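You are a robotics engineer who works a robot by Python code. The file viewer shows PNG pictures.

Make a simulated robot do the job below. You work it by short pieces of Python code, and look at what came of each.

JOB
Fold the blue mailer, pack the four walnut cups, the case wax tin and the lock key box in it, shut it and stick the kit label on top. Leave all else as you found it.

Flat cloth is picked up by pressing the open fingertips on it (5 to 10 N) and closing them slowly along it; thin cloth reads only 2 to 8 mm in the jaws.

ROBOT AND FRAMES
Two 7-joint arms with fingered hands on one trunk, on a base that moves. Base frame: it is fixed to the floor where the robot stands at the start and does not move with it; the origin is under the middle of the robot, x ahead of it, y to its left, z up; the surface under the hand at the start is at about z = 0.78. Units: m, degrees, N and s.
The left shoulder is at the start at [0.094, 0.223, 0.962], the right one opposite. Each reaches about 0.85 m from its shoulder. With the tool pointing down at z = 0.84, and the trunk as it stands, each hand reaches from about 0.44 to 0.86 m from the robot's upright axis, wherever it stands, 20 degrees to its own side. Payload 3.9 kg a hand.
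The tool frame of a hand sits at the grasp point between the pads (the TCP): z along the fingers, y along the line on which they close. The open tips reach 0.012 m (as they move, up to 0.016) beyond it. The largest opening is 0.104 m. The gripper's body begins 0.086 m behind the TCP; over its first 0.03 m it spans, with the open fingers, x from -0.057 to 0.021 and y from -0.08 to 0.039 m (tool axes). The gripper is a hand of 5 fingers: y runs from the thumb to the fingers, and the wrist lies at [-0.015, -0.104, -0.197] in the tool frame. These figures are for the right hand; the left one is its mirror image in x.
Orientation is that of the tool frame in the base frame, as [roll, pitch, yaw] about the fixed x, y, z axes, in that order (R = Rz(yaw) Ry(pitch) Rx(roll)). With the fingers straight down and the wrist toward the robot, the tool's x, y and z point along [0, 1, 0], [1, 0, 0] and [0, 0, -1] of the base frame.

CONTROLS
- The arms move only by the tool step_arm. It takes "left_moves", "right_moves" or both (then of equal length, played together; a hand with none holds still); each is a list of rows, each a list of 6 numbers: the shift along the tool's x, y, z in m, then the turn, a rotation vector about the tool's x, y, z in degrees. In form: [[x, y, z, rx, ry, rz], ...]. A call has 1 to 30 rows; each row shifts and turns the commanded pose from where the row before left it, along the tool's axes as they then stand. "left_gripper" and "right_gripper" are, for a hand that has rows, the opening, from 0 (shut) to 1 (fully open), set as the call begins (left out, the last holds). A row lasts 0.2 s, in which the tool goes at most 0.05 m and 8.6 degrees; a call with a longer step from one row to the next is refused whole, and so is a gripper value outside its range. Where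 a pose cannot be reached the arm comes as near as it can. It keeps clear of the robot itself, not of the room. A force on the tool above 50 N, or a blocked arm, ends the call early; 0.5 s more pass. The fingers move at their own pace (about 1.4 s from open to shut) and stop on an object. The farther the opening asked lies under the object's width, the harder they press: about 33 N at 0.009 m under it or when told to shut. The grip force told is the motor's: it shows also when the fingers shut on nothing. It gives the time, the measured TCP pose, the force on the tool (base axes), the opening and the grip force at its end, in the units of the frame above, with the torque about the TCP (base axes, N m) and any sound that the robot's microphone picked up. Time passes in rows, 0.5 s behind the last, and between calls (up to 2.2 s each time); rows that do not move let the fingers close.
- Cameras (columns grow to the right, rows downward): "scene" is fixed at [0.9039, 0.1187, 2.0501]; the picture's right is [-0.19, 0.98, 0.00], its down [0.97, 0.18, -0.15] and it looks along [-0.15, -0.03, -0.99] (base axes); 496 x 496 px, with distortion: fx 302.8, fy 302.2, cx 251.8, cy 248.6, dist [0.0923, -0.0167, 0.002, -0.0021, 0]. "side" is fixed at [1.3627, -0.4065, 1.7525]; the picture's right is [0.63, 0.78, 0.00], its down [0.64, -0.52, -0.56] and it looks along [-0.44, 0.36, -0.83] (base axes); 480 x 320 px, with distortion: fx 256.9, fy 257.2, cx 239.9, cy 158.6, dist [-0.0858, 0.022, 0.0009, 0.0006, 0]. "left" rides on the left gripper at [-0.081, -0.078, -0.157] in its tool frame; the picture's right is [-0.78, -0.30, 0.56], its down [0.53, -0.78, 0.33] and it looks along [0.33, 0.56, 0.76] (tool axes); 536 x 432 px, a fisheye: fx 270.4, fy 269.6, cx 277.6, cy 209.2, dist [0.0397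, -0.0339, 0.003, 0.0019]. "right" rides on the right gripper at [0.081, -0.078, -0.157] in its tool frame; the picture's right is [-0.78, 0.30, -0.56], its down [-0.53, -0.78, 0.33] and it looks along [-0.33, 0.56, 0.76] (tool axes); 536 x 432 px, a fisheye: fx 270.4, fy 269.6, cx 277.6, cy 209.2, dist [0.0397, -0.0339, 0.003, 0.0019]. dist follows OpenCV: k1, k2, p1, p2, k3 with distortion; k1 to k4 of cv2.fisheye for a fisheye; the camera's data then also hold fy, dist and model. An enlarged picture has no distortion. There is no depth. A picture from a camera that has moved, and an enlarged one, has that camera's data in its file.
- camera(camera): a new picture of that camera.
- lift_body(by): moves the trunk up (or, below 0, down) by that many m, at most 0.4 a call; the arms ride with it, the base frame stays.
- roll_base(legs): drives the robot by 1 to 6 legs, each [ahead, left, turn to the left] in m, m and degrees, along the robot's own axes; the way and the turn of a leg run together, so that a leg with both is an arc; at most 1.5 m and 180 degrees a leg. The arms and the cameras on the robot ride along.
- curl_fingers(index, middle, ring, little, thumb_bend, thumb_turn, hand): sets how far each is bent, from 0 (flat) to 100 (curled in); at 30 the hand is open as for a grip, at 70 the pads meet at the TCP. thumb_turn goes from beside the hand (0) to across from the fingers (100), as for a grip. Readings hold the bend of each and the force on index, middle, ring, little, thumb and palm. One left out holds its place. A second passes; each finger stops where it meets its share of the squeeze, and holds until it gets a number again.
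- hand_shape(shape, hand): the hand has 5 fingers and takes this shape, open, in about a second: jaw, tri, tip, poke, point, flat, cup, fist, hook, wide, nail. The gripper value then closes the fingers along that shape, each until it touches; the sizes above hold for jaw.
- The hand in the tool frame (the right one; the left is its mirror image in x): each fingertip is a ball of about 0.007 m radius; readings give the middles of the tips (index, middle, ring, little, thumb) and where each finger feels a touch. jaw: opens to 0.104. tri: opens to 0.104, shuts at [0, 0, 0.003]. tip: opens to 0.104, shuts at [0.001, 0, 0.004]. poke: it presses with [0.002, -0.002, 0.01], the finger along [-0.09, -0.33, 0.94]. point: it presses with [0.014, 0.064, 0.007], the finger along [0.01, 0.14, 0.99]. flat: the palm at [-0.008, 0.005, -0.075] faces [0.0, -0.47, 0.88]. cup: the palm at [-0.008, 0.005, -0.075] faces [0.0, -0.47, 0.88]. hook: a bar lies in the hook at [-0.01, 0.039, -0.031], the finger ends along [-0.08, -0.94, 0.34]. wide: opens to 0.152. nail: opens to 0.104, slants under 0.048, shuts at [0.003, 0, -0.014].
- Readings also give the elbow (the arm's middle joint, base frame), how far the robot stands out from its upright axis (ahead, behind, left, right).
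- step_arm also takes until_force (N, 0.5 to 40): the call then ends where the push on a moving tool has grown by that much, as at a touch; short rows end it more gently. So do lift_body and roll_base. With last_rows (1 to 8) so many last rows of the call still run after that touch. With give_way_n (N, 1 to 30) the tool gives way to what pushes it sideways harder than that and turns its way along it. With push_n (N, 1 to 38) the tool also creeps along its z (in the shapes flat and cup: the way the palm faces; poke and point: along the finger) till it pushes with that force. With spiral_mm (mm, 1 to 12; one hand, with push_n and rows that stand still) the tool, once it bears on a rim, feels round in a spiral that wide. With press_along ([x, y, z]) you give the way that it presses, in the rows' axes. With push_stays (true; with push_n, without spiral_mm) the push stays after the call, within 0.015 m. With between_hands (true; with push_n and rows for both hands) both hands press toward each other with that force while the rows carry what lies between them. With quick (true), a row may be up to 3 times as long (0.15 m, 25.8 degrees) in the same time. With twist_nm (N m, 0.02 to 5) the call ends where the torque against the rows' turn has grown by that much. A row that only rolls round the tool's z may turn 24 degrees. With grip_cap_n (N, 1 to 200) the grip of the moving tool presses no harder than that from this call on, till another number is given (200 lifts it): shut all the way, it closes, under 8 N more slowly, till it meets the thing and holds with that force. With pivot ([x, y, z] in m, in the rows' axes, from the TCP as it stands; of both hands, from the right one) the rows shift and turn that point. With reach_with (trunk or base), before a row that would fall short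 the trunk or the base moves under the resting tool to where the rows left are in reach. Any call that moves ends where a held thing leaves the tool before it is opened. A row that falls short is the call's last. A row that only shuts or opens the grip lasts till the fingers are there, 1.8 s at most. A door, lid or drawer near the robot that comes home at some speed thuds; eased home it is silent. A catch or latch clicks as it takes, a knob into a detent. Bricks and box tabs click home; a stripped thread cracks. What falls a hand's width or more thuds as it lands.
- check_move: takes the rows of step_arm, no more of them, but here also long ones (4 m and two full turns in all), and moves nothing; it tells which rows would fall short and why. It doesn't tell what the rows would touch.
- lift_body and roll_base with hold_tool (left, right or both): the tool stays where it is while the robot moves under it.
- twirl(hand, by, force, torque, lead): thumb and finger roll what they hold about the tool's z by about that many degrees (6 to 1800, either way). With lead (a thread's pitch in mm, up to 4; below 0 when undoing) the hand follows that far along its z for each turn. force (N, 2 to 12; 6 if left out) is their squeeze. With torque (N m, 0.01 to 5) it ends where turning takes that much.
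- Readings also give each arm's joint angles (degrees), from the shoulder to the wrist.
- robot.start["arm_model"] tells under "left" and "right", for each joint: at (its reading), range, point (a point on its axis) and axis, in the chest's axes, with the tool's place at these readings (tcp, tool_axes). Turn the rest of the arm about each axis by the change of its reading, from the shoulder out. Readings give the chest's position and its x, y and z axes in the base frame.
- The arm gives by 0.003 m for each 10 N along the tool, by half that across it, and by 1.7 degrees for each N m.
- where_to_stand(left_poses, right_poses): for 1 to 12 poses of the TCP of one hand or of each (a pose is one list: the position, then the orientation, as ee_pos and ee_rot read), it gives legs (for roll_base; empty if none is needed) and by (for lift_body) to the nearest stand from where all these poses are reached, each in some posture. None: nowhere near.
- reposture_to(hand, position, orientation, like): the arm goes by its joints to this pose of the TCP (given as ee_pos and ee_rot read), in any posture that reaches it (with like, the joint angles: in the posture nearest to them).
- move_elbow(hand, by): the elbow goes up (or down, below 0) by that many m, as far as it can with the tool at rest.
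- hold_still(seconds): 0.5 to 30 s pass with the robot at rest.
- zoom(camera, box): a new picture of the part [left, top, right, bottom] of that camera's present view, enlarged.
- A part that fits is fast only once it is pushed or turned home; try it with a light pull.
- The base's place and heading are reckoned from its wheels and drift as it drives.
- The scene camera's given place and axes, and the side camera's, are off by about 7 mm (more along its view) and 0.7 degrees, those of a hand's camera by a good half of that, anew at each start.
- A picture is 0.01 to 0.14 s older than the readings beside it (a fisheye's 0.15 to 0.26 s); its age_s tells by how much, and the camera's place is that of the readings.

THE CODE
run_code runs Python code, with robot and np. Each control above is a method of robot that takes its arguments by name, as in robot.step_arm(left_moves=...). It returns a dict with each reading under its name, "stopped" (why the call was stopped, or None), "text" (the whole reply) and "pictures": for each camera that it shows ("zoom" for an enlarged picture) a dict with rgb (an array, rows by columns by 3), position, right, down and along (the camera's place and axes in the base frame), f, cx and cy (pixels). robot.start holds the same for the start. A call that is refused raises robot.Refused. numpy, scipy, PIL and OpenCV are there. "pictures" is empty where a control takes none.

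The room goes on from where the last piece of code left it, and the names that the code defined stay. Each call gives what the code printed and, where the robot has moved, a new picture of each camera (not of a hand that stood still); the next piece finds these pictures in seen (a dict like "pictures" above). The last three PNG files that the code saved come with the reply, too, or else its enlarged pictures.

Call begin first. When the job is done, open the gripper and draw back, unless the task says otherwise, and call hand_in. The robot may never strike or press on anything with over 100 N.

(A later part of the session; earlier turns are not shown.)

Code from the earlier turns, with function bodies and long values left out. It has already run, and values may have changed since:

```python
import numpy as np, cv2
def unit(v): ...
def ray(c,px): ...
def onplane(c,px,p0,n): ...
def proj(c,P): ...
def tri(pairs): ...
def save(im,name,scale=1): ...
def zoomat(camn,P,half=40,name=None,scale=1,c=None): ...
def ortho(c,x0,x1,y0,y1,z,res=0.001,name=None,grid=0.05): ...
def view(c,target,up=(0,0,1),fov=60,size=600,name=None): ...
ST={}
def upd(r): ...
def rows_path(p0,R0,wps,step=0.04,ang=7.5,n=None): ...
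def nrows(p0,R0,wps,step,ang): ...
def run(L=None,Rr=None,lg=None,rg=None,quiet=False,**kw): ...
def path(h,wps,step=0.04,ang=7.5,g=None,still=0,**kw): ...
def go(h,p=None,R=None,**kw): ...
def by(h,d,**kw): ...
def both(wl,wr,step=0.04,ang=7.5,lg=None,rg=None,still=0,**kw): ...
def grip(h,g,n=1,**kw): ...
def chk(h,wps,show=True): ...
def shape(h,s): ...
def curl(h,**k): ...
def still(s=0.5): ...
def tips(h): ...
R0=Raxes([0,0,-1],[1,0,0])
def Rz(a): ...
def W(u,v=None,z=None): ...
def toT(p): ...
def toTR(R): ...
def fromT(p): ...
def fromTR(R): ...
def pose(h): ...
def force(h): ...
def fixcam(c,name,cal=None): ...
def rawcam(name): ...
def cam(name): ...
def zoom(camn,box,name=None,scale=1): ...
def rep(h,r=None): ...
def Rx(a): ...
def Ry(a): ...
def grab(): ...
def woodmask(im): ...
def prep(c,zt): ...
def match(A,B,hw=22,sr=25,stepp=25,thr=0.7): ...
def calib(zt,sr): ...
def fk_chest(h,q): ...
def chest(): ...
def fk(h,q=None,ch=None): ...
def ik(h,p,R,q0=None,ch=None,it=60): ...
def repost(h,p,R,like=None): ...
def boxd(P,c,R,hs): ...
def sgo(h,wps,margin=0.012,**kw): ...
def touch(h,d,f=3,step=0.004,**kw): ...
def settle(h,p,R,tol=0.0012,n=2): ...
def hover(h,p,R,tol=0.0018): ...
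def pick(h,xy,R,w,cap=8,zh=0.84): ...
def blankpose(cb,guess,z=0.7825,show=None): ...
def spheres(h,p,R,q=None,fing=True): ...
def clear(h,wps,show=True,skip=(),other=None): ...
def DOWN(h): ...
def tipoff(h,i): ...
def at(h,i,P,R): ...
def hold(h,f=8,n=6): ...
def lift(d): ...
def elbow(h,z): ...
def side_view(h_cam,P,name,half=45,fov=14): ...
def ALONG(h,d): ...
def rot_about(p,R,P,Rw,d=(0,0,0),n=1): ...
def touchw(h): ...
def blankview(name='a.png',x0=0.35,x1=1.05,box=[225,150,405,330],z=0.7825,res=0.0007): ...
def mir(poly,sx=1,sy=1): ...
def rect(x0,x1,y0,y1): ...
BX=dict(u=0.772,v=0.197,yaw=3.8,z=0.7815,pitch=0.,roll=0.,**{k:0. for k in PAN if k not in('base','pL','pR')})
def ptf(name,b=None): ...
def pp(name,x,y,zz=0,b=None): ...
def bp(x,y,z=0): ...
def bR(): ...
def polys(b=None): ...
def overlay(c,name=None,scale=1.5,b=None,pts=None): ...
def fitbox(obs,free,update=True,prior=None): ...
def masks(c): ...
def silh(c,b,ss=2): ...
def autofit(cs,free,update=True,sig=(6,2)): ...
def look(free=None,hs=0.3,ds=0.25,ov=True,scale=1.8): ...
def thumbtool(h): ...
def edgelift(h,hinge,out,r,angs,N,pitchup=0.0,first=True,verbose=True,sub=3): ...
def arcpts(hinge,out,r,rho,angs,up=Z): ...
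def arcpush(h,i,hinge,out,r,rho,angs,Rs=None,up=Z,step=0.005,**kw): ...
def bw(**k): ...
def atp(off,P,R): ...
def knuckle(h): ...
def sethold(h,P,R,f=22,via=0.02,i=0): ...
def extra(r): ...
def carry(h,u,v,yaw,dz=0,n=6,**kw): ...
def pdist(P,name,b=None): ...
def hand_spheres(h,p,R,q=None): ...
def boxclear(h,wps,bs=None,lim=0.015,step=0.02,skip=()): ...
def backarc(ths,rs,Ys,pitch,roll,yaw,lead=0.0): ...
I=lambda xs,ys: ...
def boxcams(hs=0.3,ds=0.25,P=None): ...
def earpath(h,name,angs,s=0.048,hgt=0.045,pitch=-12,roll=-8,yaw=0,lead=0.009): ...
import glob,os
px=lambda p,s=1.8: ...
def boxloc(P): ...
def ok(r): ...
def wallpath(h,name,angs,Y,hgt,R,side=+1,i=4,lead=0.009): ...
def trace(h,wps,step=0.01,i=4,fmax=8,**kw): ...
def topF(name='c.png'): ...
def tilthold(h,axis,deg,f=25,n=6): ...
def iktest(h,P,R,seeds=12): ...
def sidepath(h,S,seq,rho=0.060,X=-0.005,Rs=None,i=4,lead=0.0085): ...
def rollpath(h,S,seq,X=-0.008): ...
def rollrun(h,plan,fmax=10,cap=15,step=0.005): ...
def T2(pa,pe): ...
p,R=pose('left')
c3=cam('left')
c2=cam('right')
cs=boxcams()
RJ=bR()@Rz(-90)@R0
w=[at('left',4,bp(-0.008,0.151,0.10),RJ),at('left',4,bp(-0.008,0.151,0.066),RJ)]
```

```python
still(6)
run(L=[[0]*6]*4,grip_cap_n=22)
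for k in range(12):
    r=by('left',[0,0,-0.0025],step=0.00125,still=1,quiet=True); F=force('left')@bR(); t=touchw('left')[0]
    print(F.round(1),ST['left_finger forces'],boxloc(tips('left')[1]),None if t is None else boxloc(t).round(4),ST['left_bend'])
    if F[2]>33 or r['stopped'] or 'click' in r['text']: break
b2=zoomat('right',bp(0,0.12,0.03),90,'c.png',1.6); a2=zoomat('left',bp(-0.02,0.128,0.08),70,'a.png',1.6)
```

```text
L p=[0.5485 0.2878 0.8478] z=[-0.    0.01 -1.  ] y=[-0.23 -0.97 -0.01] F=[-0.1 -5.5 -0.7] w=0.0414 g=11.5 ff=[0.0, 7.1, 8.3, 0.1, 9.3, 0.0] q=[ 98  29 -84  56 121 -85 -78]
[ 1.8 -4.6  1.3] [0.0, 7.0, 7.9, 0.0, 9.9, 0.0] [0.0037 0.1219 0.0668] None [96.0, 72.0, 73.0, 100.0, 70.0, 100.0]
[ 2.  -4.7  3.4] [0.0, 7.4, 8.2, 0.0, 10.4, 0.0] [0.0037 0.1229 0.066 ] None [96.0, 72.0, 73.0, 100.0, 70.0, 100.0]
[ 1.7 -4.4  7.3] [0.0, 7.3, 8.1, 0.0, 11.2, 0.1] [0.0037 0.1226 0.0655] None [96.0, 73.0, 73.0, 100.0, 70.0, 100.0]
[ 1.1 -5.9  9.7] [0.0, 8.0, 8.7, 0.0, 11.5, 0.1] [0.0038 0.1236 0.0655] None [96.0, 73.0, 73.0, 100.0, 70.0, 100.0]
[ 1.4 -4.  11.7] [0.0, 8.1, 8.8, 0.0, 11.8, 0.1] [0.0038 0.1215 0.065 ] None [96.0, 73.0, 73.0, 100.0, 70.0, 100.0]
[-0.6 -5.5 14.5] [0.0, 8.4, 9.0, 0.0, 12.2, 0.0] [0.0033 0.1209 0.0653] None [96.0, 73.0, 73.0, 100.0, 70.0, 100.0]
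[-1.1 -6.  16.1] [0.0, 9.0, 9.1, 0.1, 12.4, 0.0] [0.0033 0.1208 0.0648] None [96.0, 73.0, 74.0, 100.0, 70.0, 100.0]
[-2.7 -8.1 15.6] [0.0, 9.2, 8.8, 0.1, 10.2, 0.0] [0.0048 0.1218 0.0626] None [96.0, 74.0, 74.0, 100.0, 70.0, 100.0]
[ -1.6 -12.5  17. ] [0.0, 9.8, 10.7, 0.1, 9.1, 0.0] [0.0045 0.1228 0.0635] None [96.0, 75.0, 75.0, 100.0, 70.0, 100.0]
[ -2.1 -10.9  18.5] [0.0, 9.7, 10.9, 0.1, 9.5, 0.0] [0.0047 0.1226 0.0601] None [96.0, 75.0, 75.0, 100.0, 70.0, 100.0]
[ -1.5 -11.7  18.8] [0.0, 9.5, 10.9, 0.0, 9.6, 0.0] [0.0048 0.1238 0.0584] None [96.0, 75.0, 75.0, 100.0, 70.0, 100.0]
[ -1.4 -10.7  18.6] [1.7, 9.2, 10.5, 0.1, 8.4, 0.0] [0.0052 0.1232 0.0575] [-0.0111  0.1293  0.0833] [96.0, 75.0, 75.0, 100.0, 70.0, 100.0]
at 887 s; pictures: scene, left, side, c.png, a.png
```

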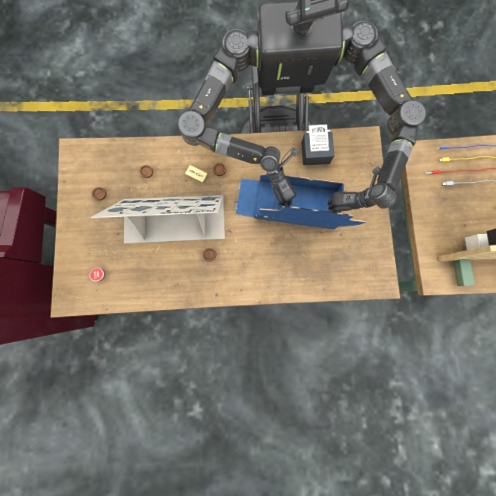

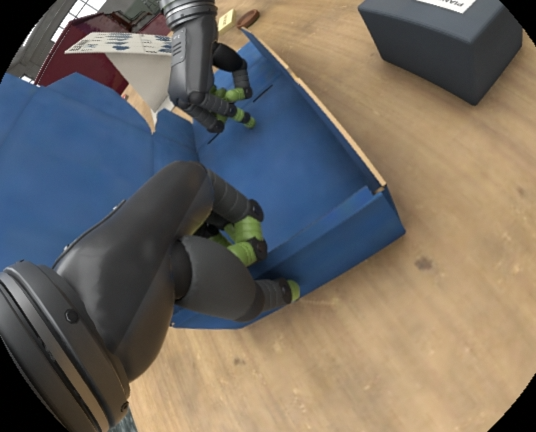

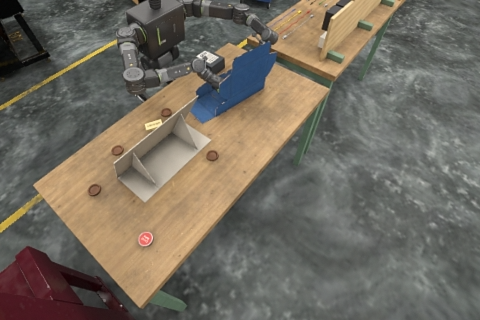

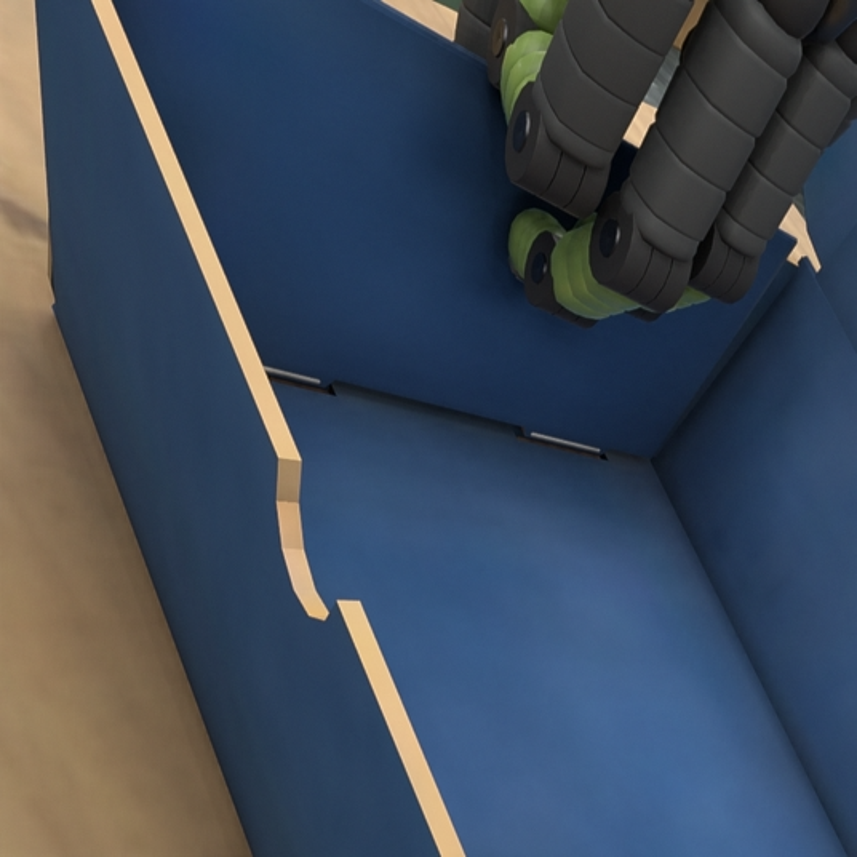

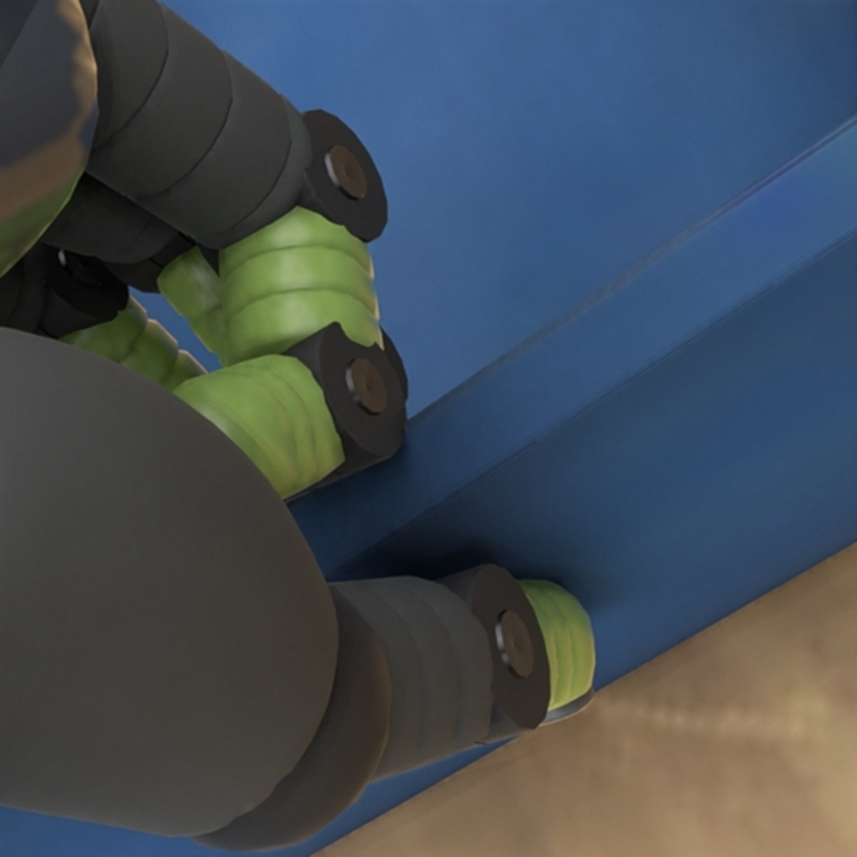

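```python
r=by('left',bR()@[0,-0.002,0],step=0.002,still=2,grip_cap_n=16)
for k in range(12):
    r=by('left',[0,0,-0.002],step=0.001,still=1,quiet=True); F=force('left')@bR(); t=touchw('left')[0]
    print(F.round(1),ST['left_finger forces'],boxloc(tips('left')[1]),None if t is None else boxloc(t).round(4),ST['left_bend'])
    if F[2]>37 or r['stopped'] or 'click' in r['text']: break
b2=zoomat('right',bp(0,0.12,0.03),90,'c.png',1.6); a2=zoomat('left',bp(-0.02,0.128,0.08),70,'a.png',1.6)
```

```text
L p=[0.5481 0.2818 0.8319] z=[ 0.02  0.   -1.  ] y=[-0.23 -0.97 -0.01] F=[ -2.3 -10.3  17.2] w=0.0430 g=13.4 ff=[5.8, 7.5, 6.6, 0.0, 6.2, 0.0] q=[ 96  29 -83  56 120 -83 -78]
[ 0.3 -9.1 18.8] [7.3, 7.0, 6.5, 0.0, 6.1, 0.1] [0.0068 0.1225 0.0552] [-0.0098  0.1275  0.081 ] [96.0, 75.0, 75.0, 100.0, 70.0, 100.0]
[ -0.2 -10.9  21.6] [9.6, 7.8, 5.6, 0.0, 6.4, 0.0] [0.0053 0.1227 0.0558] [-0.0122  0.1274  0.0809] [96.0, 75.0, 75.0, 100.0, 70.0, 100.0]
[ -0.3 -10.4  22.5] [11.5, 7.0, 5.2, 0.0, 7.0, 0.1] [0.0056 0.1229 0.0525] [-0.0124  0.1294  0.0793] [97.0, 75.0, 76.0, 100.0, 70.0, 100.0]
[  0.4 -11.5  24. ] [13.4, 6.6, 4.7, 0.0, 6.8, 0.0] [0.0049 0.1233 0.0528] [-0.0126  0.1277  0.0806] [97.0, 75.0, 76.0, 100.0, 70.0, 100.0]
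[ -0.3 -10.1  25.9] [15.7, 6.3, 4.4, 0.0, 7.2, 0.0] [0.0064 0.123  0.0509] [-0.0119  0.129   0.0783] [98.0, 76.0, 76.0, 100.0, 70.0, 100.0]
[ -0.2 -13.4  25.8] [16.1, 5.4, 6.3, 0.0, 6.3, 0.0] [0.0052 0.1226 0.05  ] [-0.0122  0.1282  0.0806] [99.0, 76.0, 76.0, 100.0, 68.0, 100.0]
[  0.2 -14.2  27.3] [17.5, 5.3, 5.7, 0.1, 6.0, 0.1] [0.0044 0.1209 0.0487] [-0.0136  0.1264  0.0789] [99.0, 76.0, 76.0, 100.0, 39.0, 100.0]
[ -1.6 -16.5  17.9] [14.7, 4.6, 5.4, 0.1, 6.5, 0.0] [0.006  0.1213 0.0417] [-0.0114  0.1271  0.0779] [98.0, 76.0, 76.0, 100.0, 38.0, 100.0]
[  0.2 -15.8  16.3] [9.7, 6.7, 6.5, 0.0, 6.3, 0.0] [0.005  0.1205 0.0397] [-0.0126  0.1254  0.079 ] [98.0, 76.0, 76.0, 100.0, 63.0, 100.0]
[  1.3 -15.7  17.4] [10.3, 6.3, 5.5, 1.0, 6.0, 0.0] [0.0054 0.1215 0.0377] [-0.0122  0.1269  0.0786] [99.0, 76.0, 76.0, 100.0, 41.0, 100.0]
[  0.7 -13.6  12.3] [10.7, 5.0, 3.9, 2.0, 6.1, 0.0] [0.0064 0.1242 0.0321] [-0.0127  0.1299  0.0776] [99.0, 76.0, 76.0, 100.0, 42.0, 100.0]
[  0.  -11.6  14.8] [7.4, 5.4, 5.9, 3.3, 6.3, 0.1] [0.0064 0.124  0.0318] [-0.0132  0.1302  0.079 ] [100.0, 76.0, 76.0, 100.0, 42.0, 100.0]
at 898 s; pictures: scene, left, side, c.png, a.png
```

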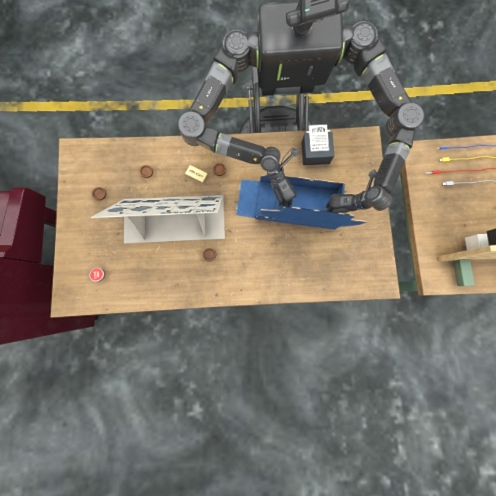

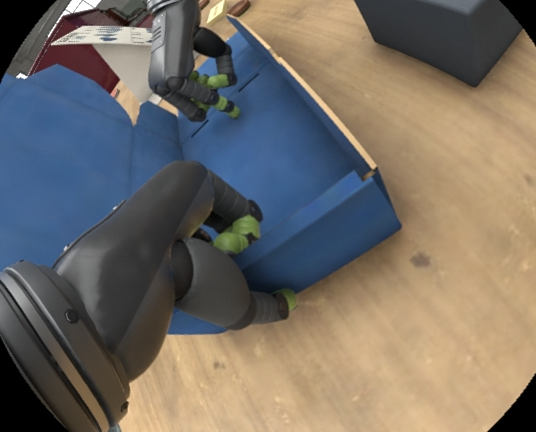

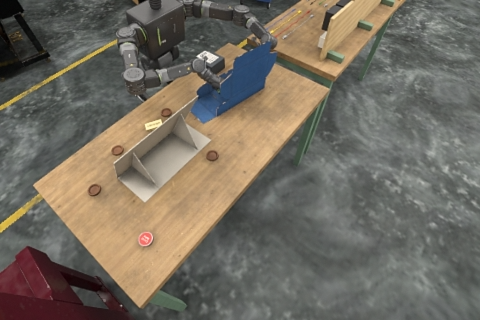

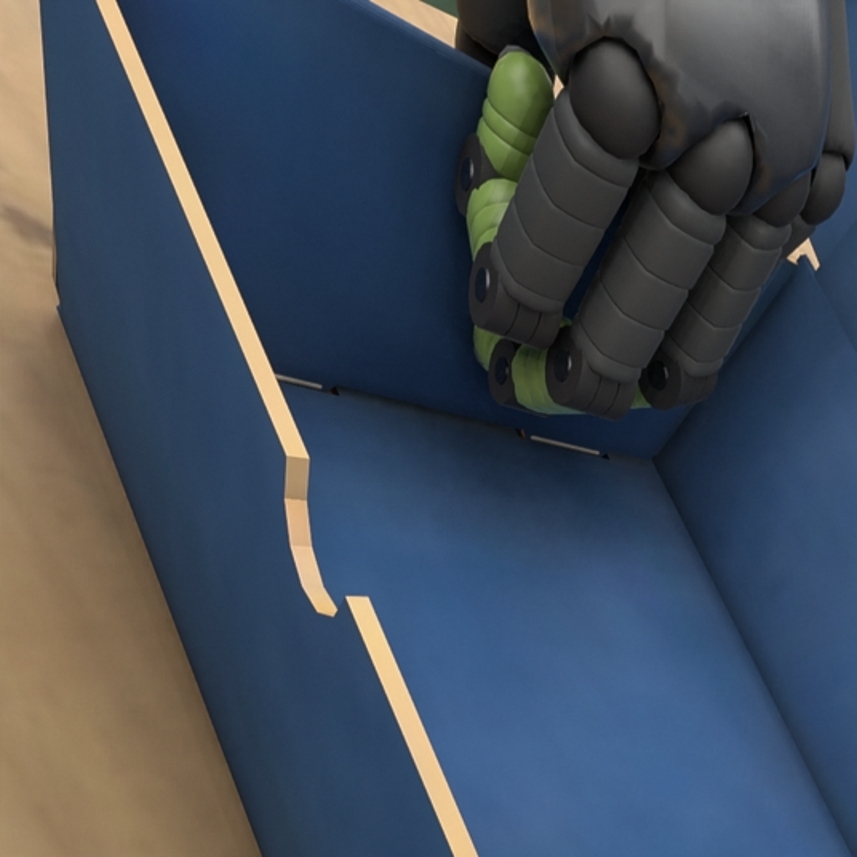

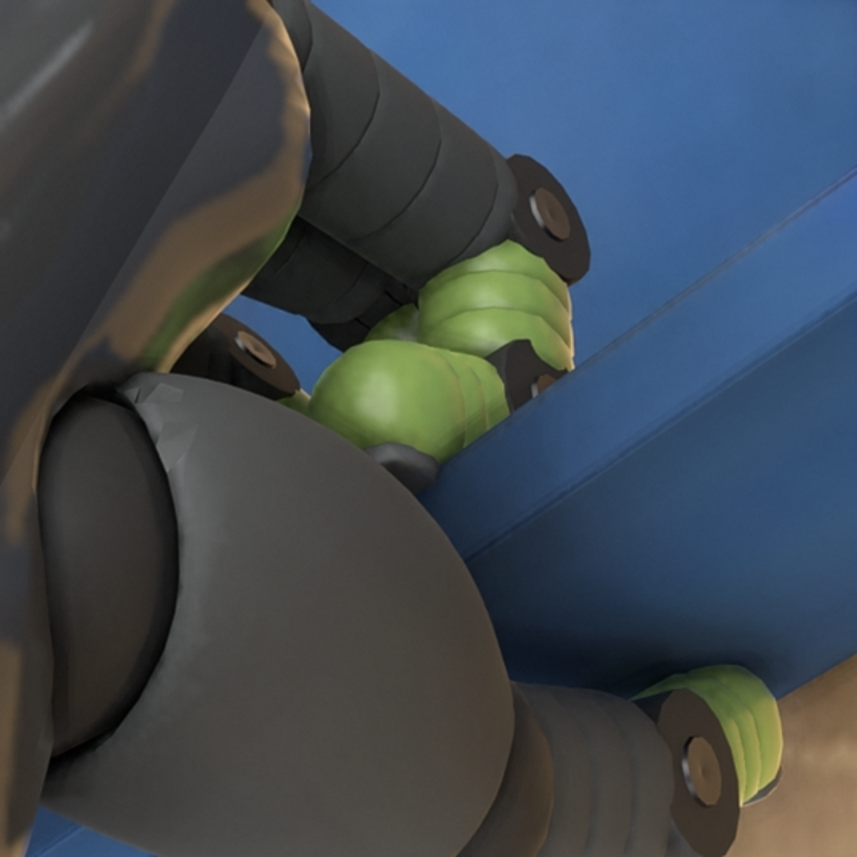

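```python
b2=zoomat('right',bp(0.046,0.128,0.003),22,'c.png',1.6)
e=zoomat('scene',bp(-0.075,0.13,0.08),12,'b.png',1.8,c=fixcam(robot.start['pictures']['scene'],'scene'))
a2=zoomat('left',bp(-0.08,0.13,0.078),45,'a.png',1.6); rep('right')
```

```text
R p=[0.4951 0.0853 0.7937] z=[ 0.07  0.05 -1.  ] y=[0.86 0.5  0.08] F=[-2.   5.9 23.4] w=0.0000 g=0.0 ff=[23.1, 0.0, 0.0, 0.1, 0.1, 0.0] q=[ 95  36 -94 107  52 -55  53]
at 898 s; pictures: c.png, b.png, a.png
```

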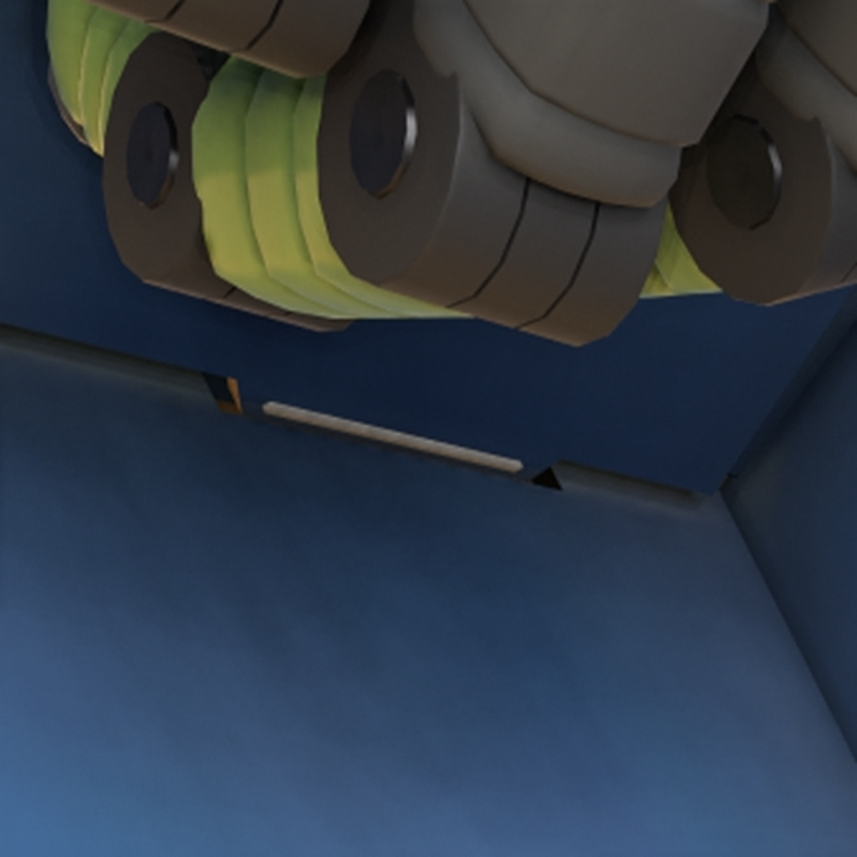

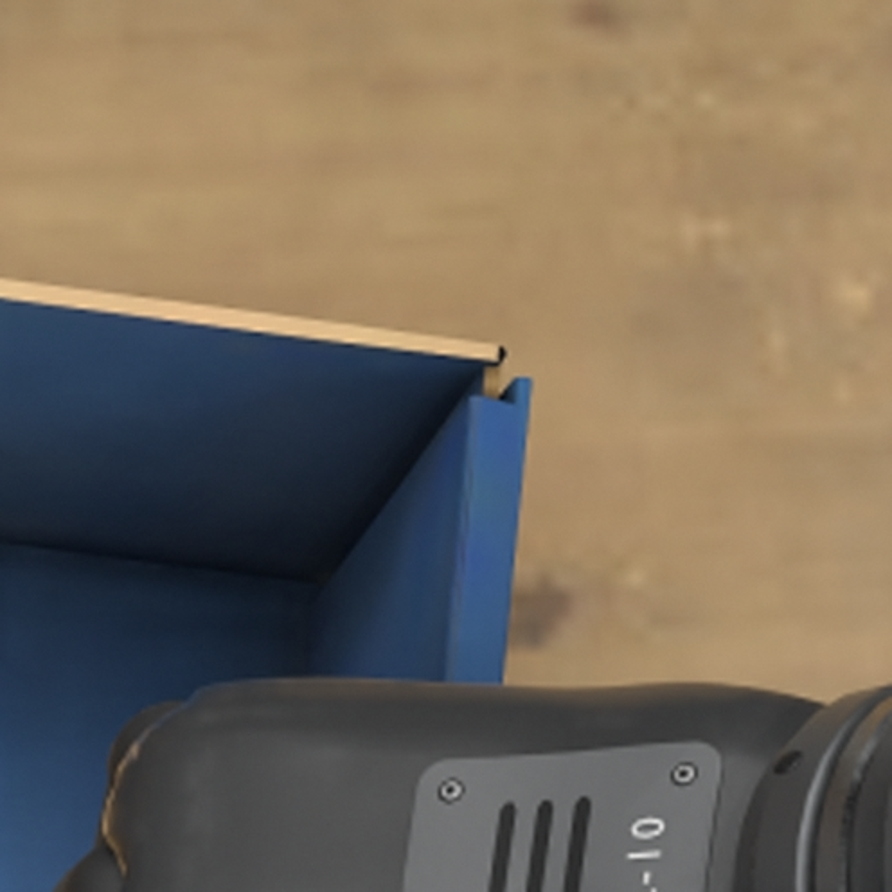

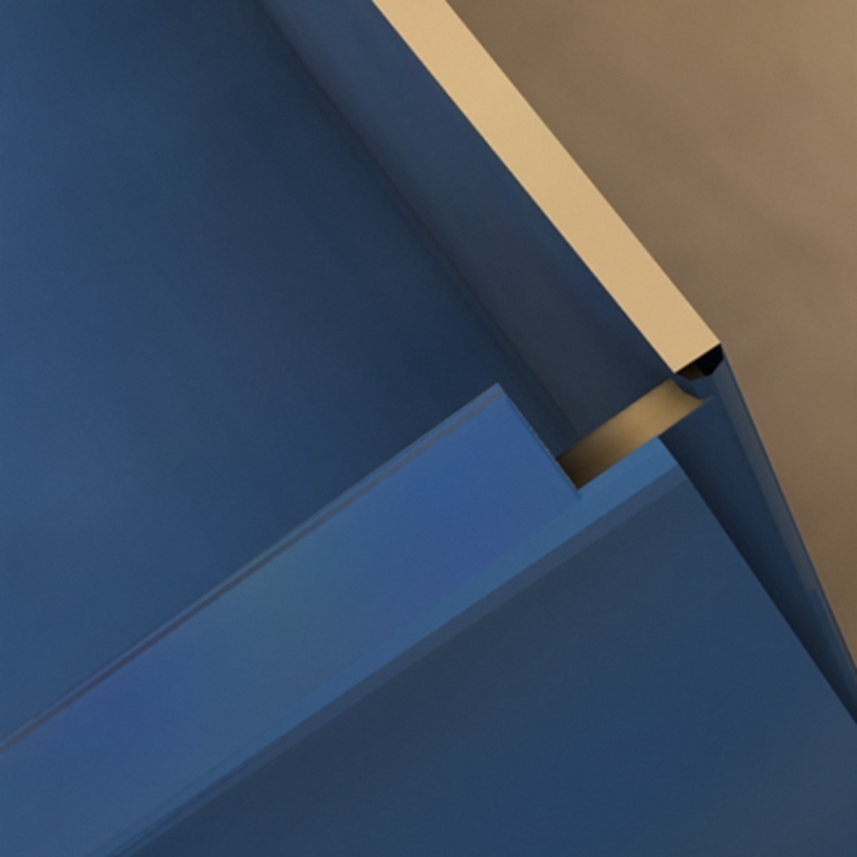

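```python
for k in range(3):
    r=by('left',bR()@[0,-0.002,0],step=0.001,still=2,quiet=True); print((force('left')@bR()).round(1),ST['left_finger forces'])
curl('left',middle=66,ring=66); print((force('left')@bR()).round(1),ST['left_finger forces'])
b2=zoomat('right',bp(0.046,0.128,0.003),22,'a.png',1.6)
curl('left',middle=55,ring=55); print((force('left')@bR()).round(1),ST['left_finger forces'])
b2=zoomat('right',bp(0,0.12,0.03),90,'c.png',1.6)
```

```text
[-1.7 -9.4 17.5] [8.1, 4.7, 5.4, 2.9, 6.7, 0.0]
[-0.3 -7.  15.5] [7.6, 4.4, 4.7, 3.0, 6.8, 0.0]
[-0.4 -3.3 16. ] [7.5, 5.6, 4.1, 0.0, 6.8, 0.0]
[ 0.8 -4.5 12.9] [11.3, 0.0, 0.0, 7.6, 5.0, 0.0]
[-0.9 -4.2 13.2] [13.8, 0.0, 0.1, 5.2, 5.3, 0.0]
at 904 s; pictures: scene, left, side, a.png, c.png
```

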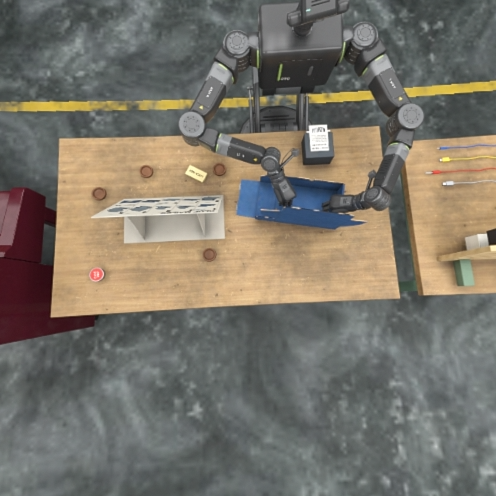

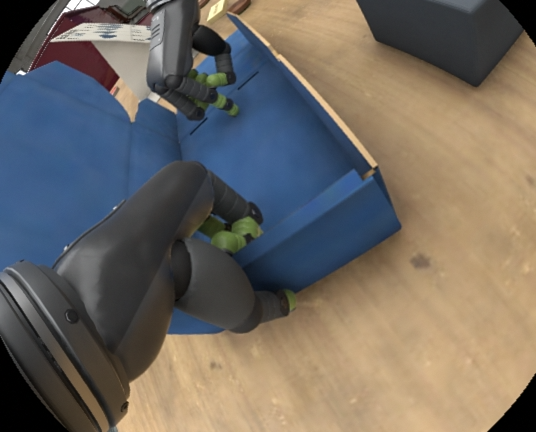

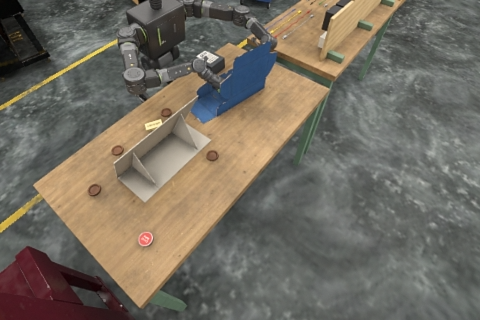

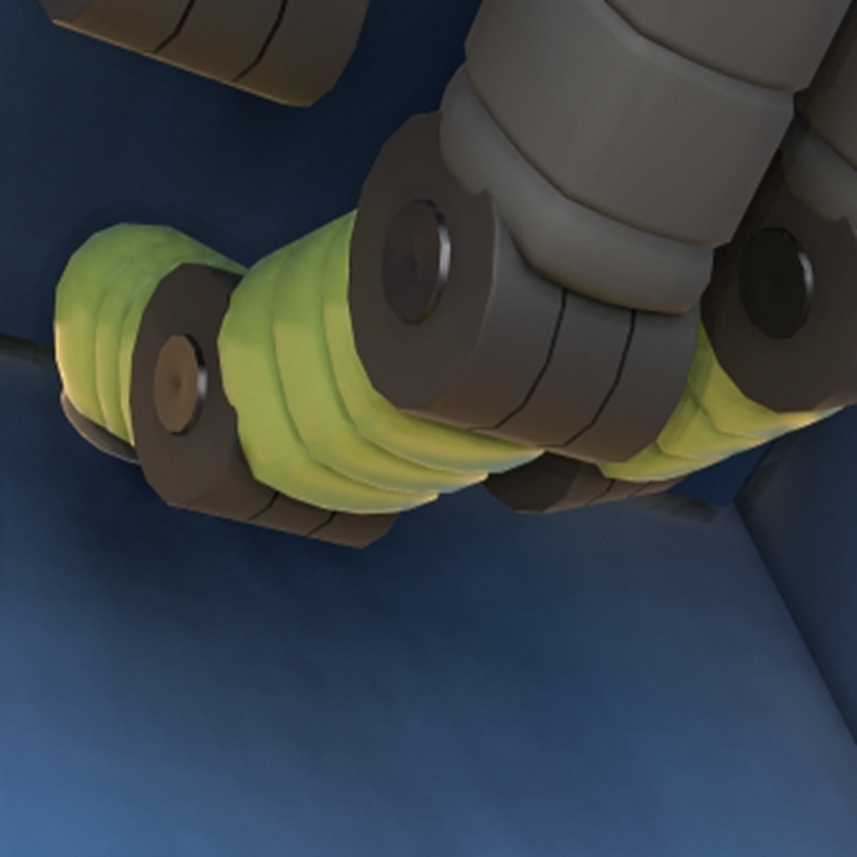

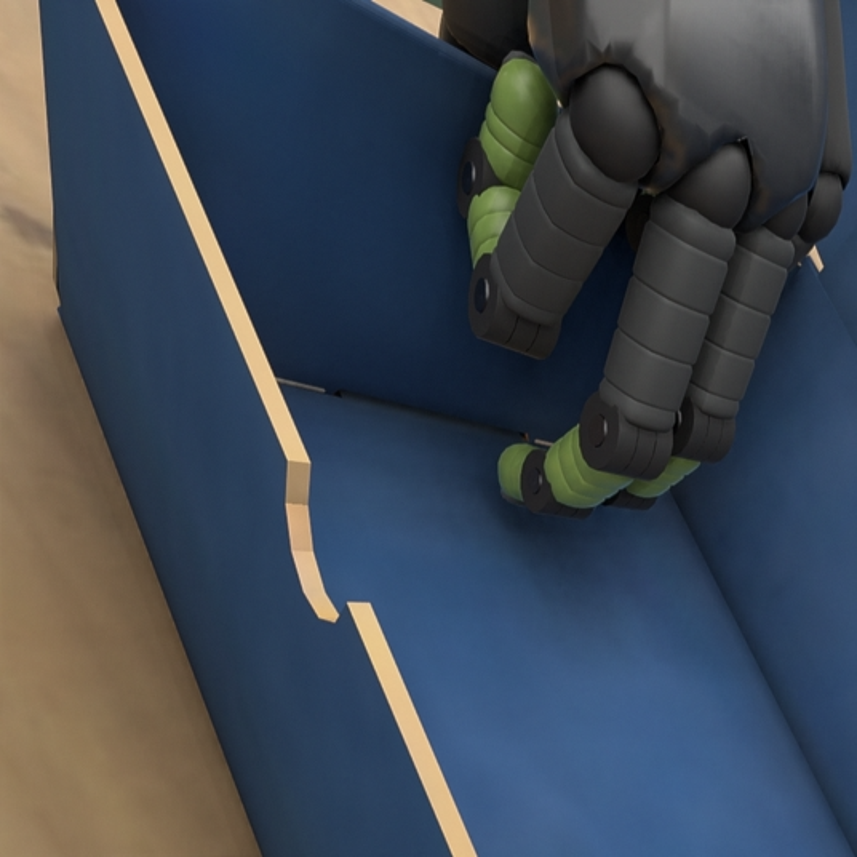

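```python
curl('left',thumb_bend=40); print((force('left')@bR()).round(1),ST['left_finger forces'],boxloc(tips('left')[4]))
for k in range(4):
    r=by('left',bR()@[0,-0.004,0.002],step=0.002,still=1,quiet=True); print((force('left')@bR()).round(1),ST['left_finger forces'])
ok(by('left',[0,0,0.08],step=0.01,still=1))
b2=zoomat('right',bp(0,0.12,0.03),90,'c.png',1.6); b3=zoomat('right',bp(0.046,0.128,0.003),22,'a.png',1.6)
```

```text
[-0.8 -5.8  5.7] [2.4, 0.1, 0.0, 7.2, 0.0, 0.0] [0.0043 0.1669 0.0167]
[-2.2 -2.   4.4] [0.1, 0.1, 0.0, 5.7, 0.0, 0.0]
[-0.  -1.3  0.8] [0.0, 0.1, 0.0, 1.2, 0.0, 0.0]
[ 0.1  0.3 -0.7] [0.0, 0.0, 0.0, 0.0, 0.1, 0.0]
[ 1.9  3.1 -0.7] [0.0, 0.0, 0.0, 0.0, 2.8, 0.0]
L p=[0.5427 0.267  0.8858] z=[-0.    0.01 -1.  ] y=[-0.22 -0.98 -0.01] F=[-0.5  0.7  0.4] w=0.0602 g=0.0 ff=[0.0, 0.1, 0.0, 0.1, 0.0, 0.0] q=[102  28 -83  58 122 -86 -72]
at 913 s; pictures: scene, left, side, c.png, a.png
```

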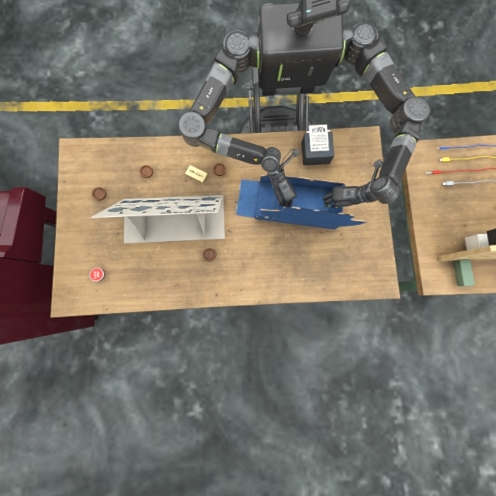

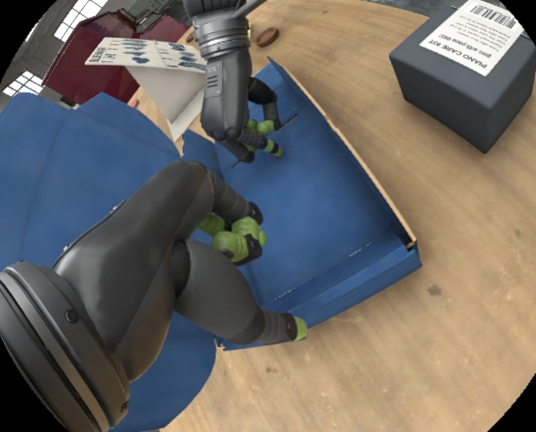

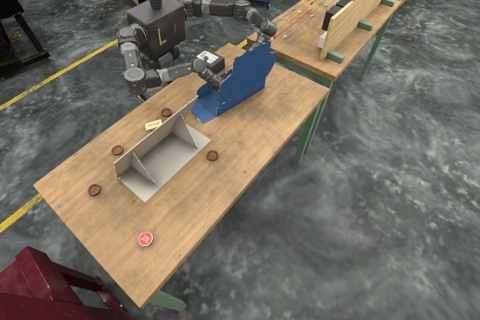

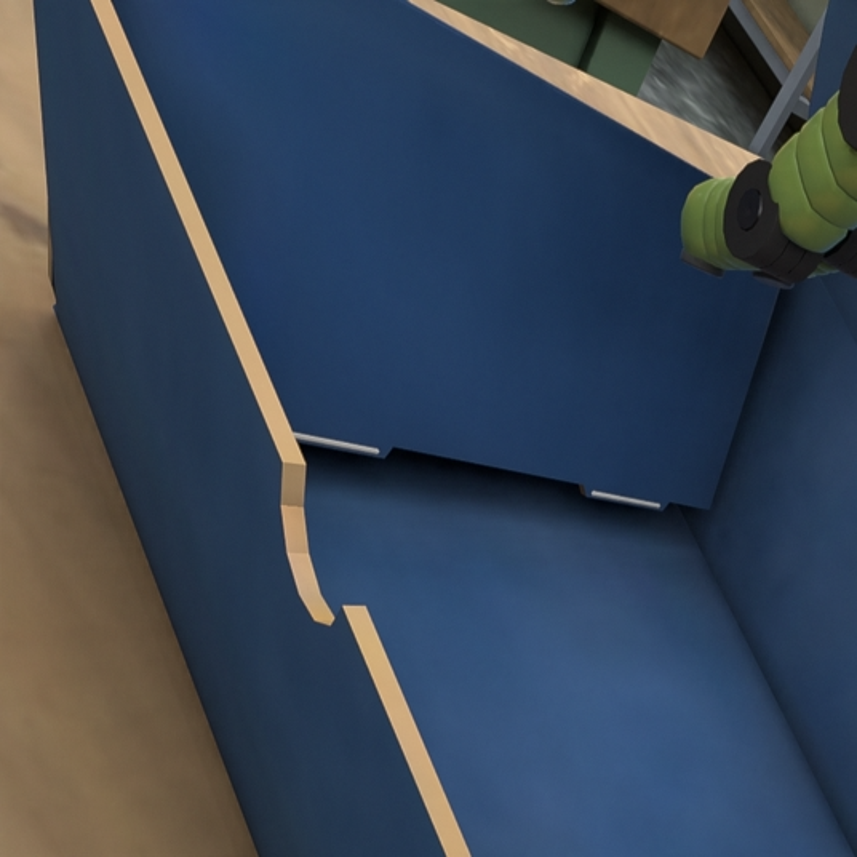

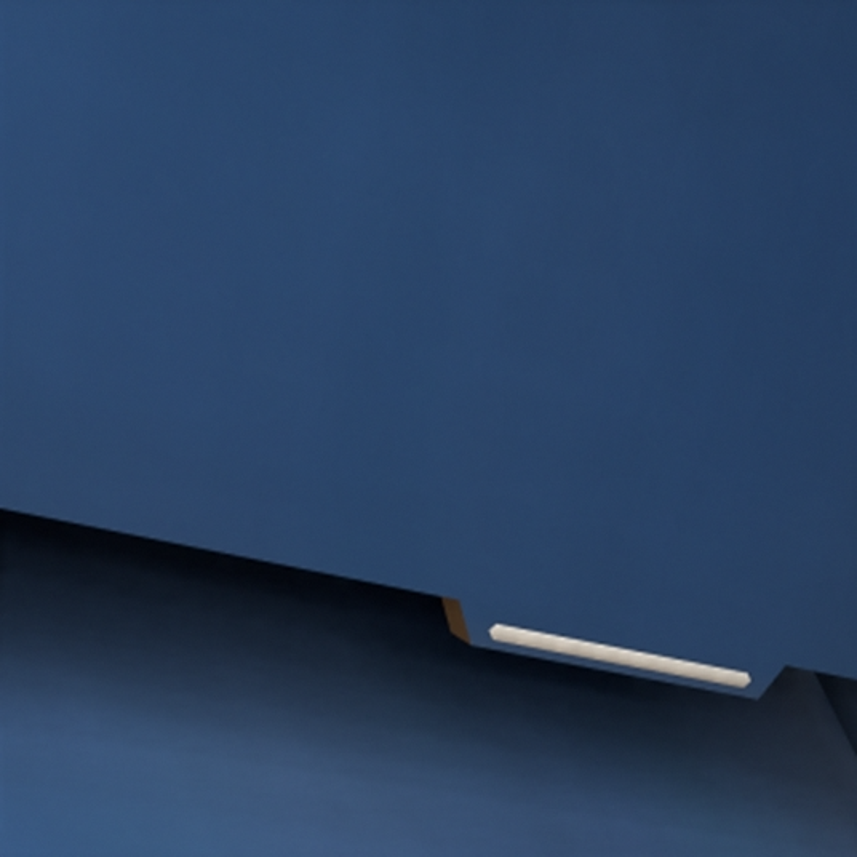

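```python
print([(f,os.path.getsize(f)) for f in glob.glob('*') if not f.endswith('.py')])
c=cam('left'); P=np.array([0.535,-0.40,0.91])
z=zoomat('left',P,70,'a.png',2.0,c=c)
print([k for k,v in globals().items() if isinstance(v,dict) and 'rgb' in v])
```

```text
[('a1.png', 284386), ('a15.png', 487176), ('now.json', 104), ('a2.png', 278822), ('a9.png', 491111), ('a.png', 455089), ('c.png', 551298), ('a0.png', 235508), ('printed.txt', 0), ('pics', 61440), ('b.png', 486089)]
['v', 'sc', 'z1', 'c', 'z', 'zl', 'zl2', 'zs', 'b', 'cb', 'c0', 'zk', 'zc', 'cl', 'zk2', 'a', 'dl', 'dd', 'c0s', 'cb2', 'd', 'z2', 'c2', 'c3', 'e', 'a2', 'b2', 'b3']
at 913 s; pictures: a.png
```

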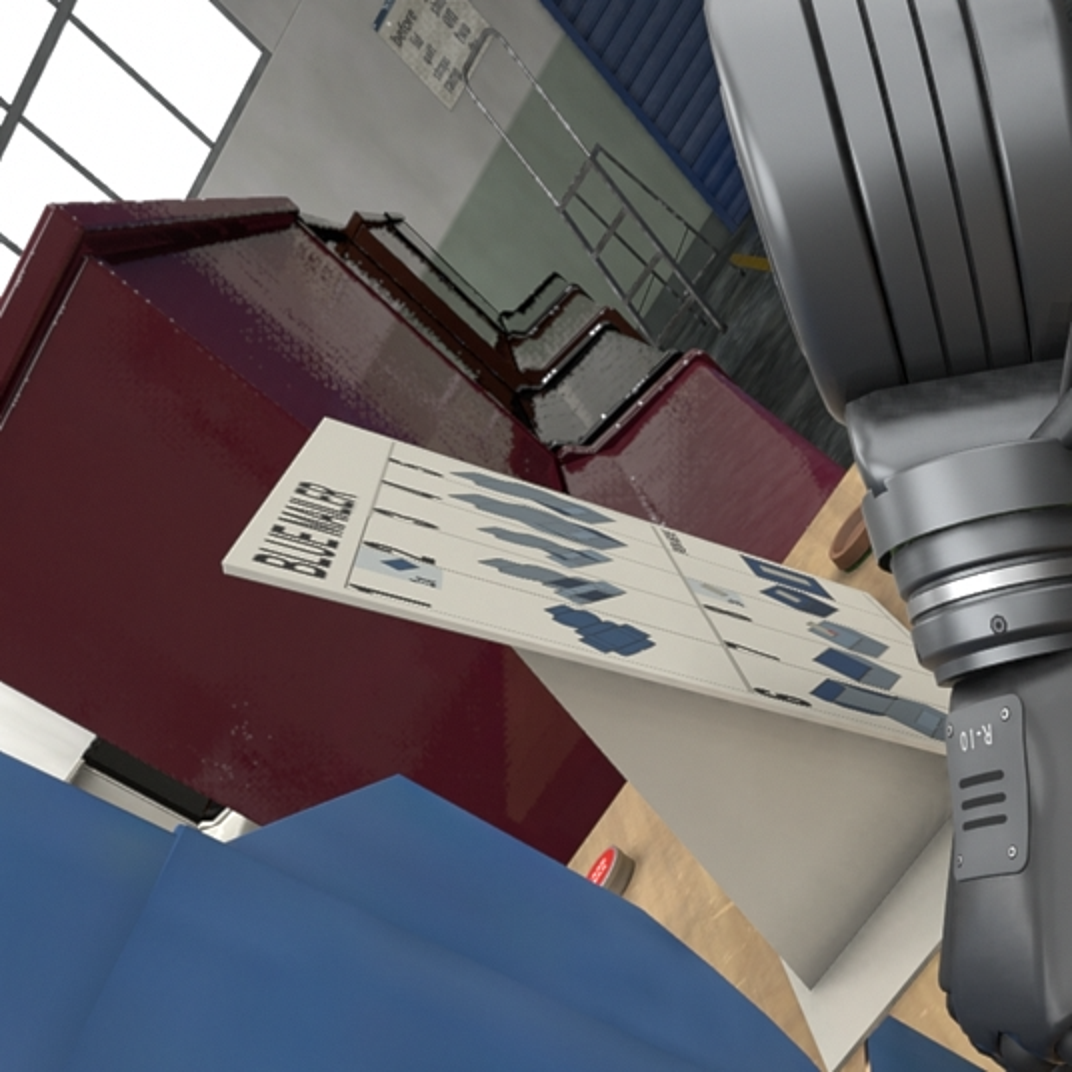

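```python
def plac(c,res=0.0004):
    O=np.array([0.458,-0.187,0.781]); U=np.array([0,-1,0.]); V=unit([0.152,0,0.264])
    a,b_=np.meshgrid(np.arange(-0.01,0.435,res),np.arange(0.315,-0.01,-res)); Pp=O+a[...,None]*U+b_[...,None]*V
    uv=proj(c,Pp.reshape(-1,3)).reshape(*a.shape,2).astype(np.float32)
    return cv2.remap(c['rgb'],uv[...,0],uv[...,1],cv2.INTER_CUBIC)
n_=unit([-0.264,0,0.152])
for k,c_ in list(globals().items()):
    if isinstance(c_,dict) and 'rgb' in c_ and 'position' in c_:
        d_=np.array(c_['position'])-P; print(k,c_.get('name'),np.round(c_['position'],2),round(c_['f']),'facing %.2f'%(unit(d_)@n_),'axis %.2f'%(-unit(d_)@np.array(c_['along'])))
```

```text
v None [0.35 0.02 1.04] 824 facing 0.48 axis -0.53
sc None [0.9  0.12 2.05] 303 facing 0.19 axis 0.92
z1 scene [ 0.91 -0.09  2.05] 1688 facing 0.20 axis 0.95
c left [0.48 0.36 1.04] 270 facing 0.15 axis 0.75
z left [0.48 0.36 1.04] 536 facing 0.15 axis 0.75
zl None [0.5  0.22 1.16] 702 facing 0.23 axis 0.00
zl2 None [0.5  0.22 1.16] 609 facing 0.23 axis 0.00
zs None [ 1.36 -0.41  1.75] 730 facing -0.25 axis 0.90
b right [0.37 0.11 0.94] 648 facing 0.29 axis 0.24
cb scene [ 0.91 -0.09  2.05] 924 facing 0.20 axis 0.95
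c0 scene [ 0.91 -0.09  2.05] 303 facing 0.20 axis 0.95
zk right [ 0.46 -0.    1.12] 792 facing 0.38 axis 0.81
zc right [ 0.46 -0.    1.12] 308 facing 0.38 axis 0.81
cl left [0.5  0.29 1.13] 270 facing 0.19 axis -0.07
zk2 side [ 1.23 -0.71  1.76] 2019 facing -0.15 axis 0.95
a left [0.48 0.38 0.97] 1412 facing 0.10 axis 0.73
dl scene [ 0.91 -0.09  2.05] 2530 facing 0.20 axis 0.95
dd side [ 1.23 -0.71  1.76] 1574 facing -0.15 axis 0.95
c0s side [ 1.23 -0.71  1.76] 257 facing -0.15 axis 0.95
cb2 scene [ 0.91 -0.09  2.05] 840 facing 0.20 axis 0.95
d left [0.48 0.38 0.97] 1539 facing 0.10 axis 0.73
z2 side [ 1.23 -0.71  1.76] 768 facing -0.15 axis 0.95
c2 right [0.37 0.11 0.94] 270 facing 0.29 axis 0.23
c3 left [0.49 0.39 1.05] 270 facing 0.14 axis 0.75
e scene [ 0.91 -0.09  2.05] 5034 facing 0.20 axis 0.95
a2 left [0.48 0.37 0.96] 1460 facing 0.09 axis 0.67
b2 right [0.37 0.11 0.94] 528 facing 0.29 axis 0.23
b3 right [0.37 0.11 0.94] 2000 facing 0.29 axis 0.23
at 913 s; pictures: none, as the robot has not moved
```

```python
ok(by('left',bR()@[0,0.04,0.05],quiet=True))
by('right',[0,0,0.012],step=0.002,quiet=True)
p,R=pose('right')
Rv=Rz(5)@Ry(-35)@R0
ok(sgo('right',[(p+[0,0,0.13],R),(np.array([0.42,-0.05,0.98]),Rz(15)@Ry(-25)@R0),(np.array([0.38,-0.33,1.0]),Rv)],still=2))
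c=cam('right'); 
z=zoomat('right',np.array([0.535,-0.40,0.91]),170,c=c); save(plac(z),'a.png')
for i,(vv,zz) in enumerate([(-0.53,0.95),(-0.40,0.95)]):
    zz_=zoomat('right',np.array([0.458+(zz-0.781)*0.576,vv,zz]),75,c=c); im=plac(zz_,0.00022); 
    x0=int((-0.187-vv+0.01-0.1)/0.00022); save(im[100:900,max(0,x0):x0+900],'bc'[i]+'.png')
```

```text
right clear {} ik err 0.000 0.0 [110. 115. -83. 125.  87. -34.   9.]
R p=[ 0.3783 -0.3287  1.0003] z=[ 0.57  0.04 -0.82] y=[0.82 0.07 0.57] F=[-0.3  1.4  0.3] w=0.0000 g=0.0 ff=[0.0, 0.0, 0.1, 0.0, 0.0, 0.0] q=[111 115 -85 126  85 -34  10]
at 920 s; pictures: scene, right, left, side, a.png, b.png, c.png
```

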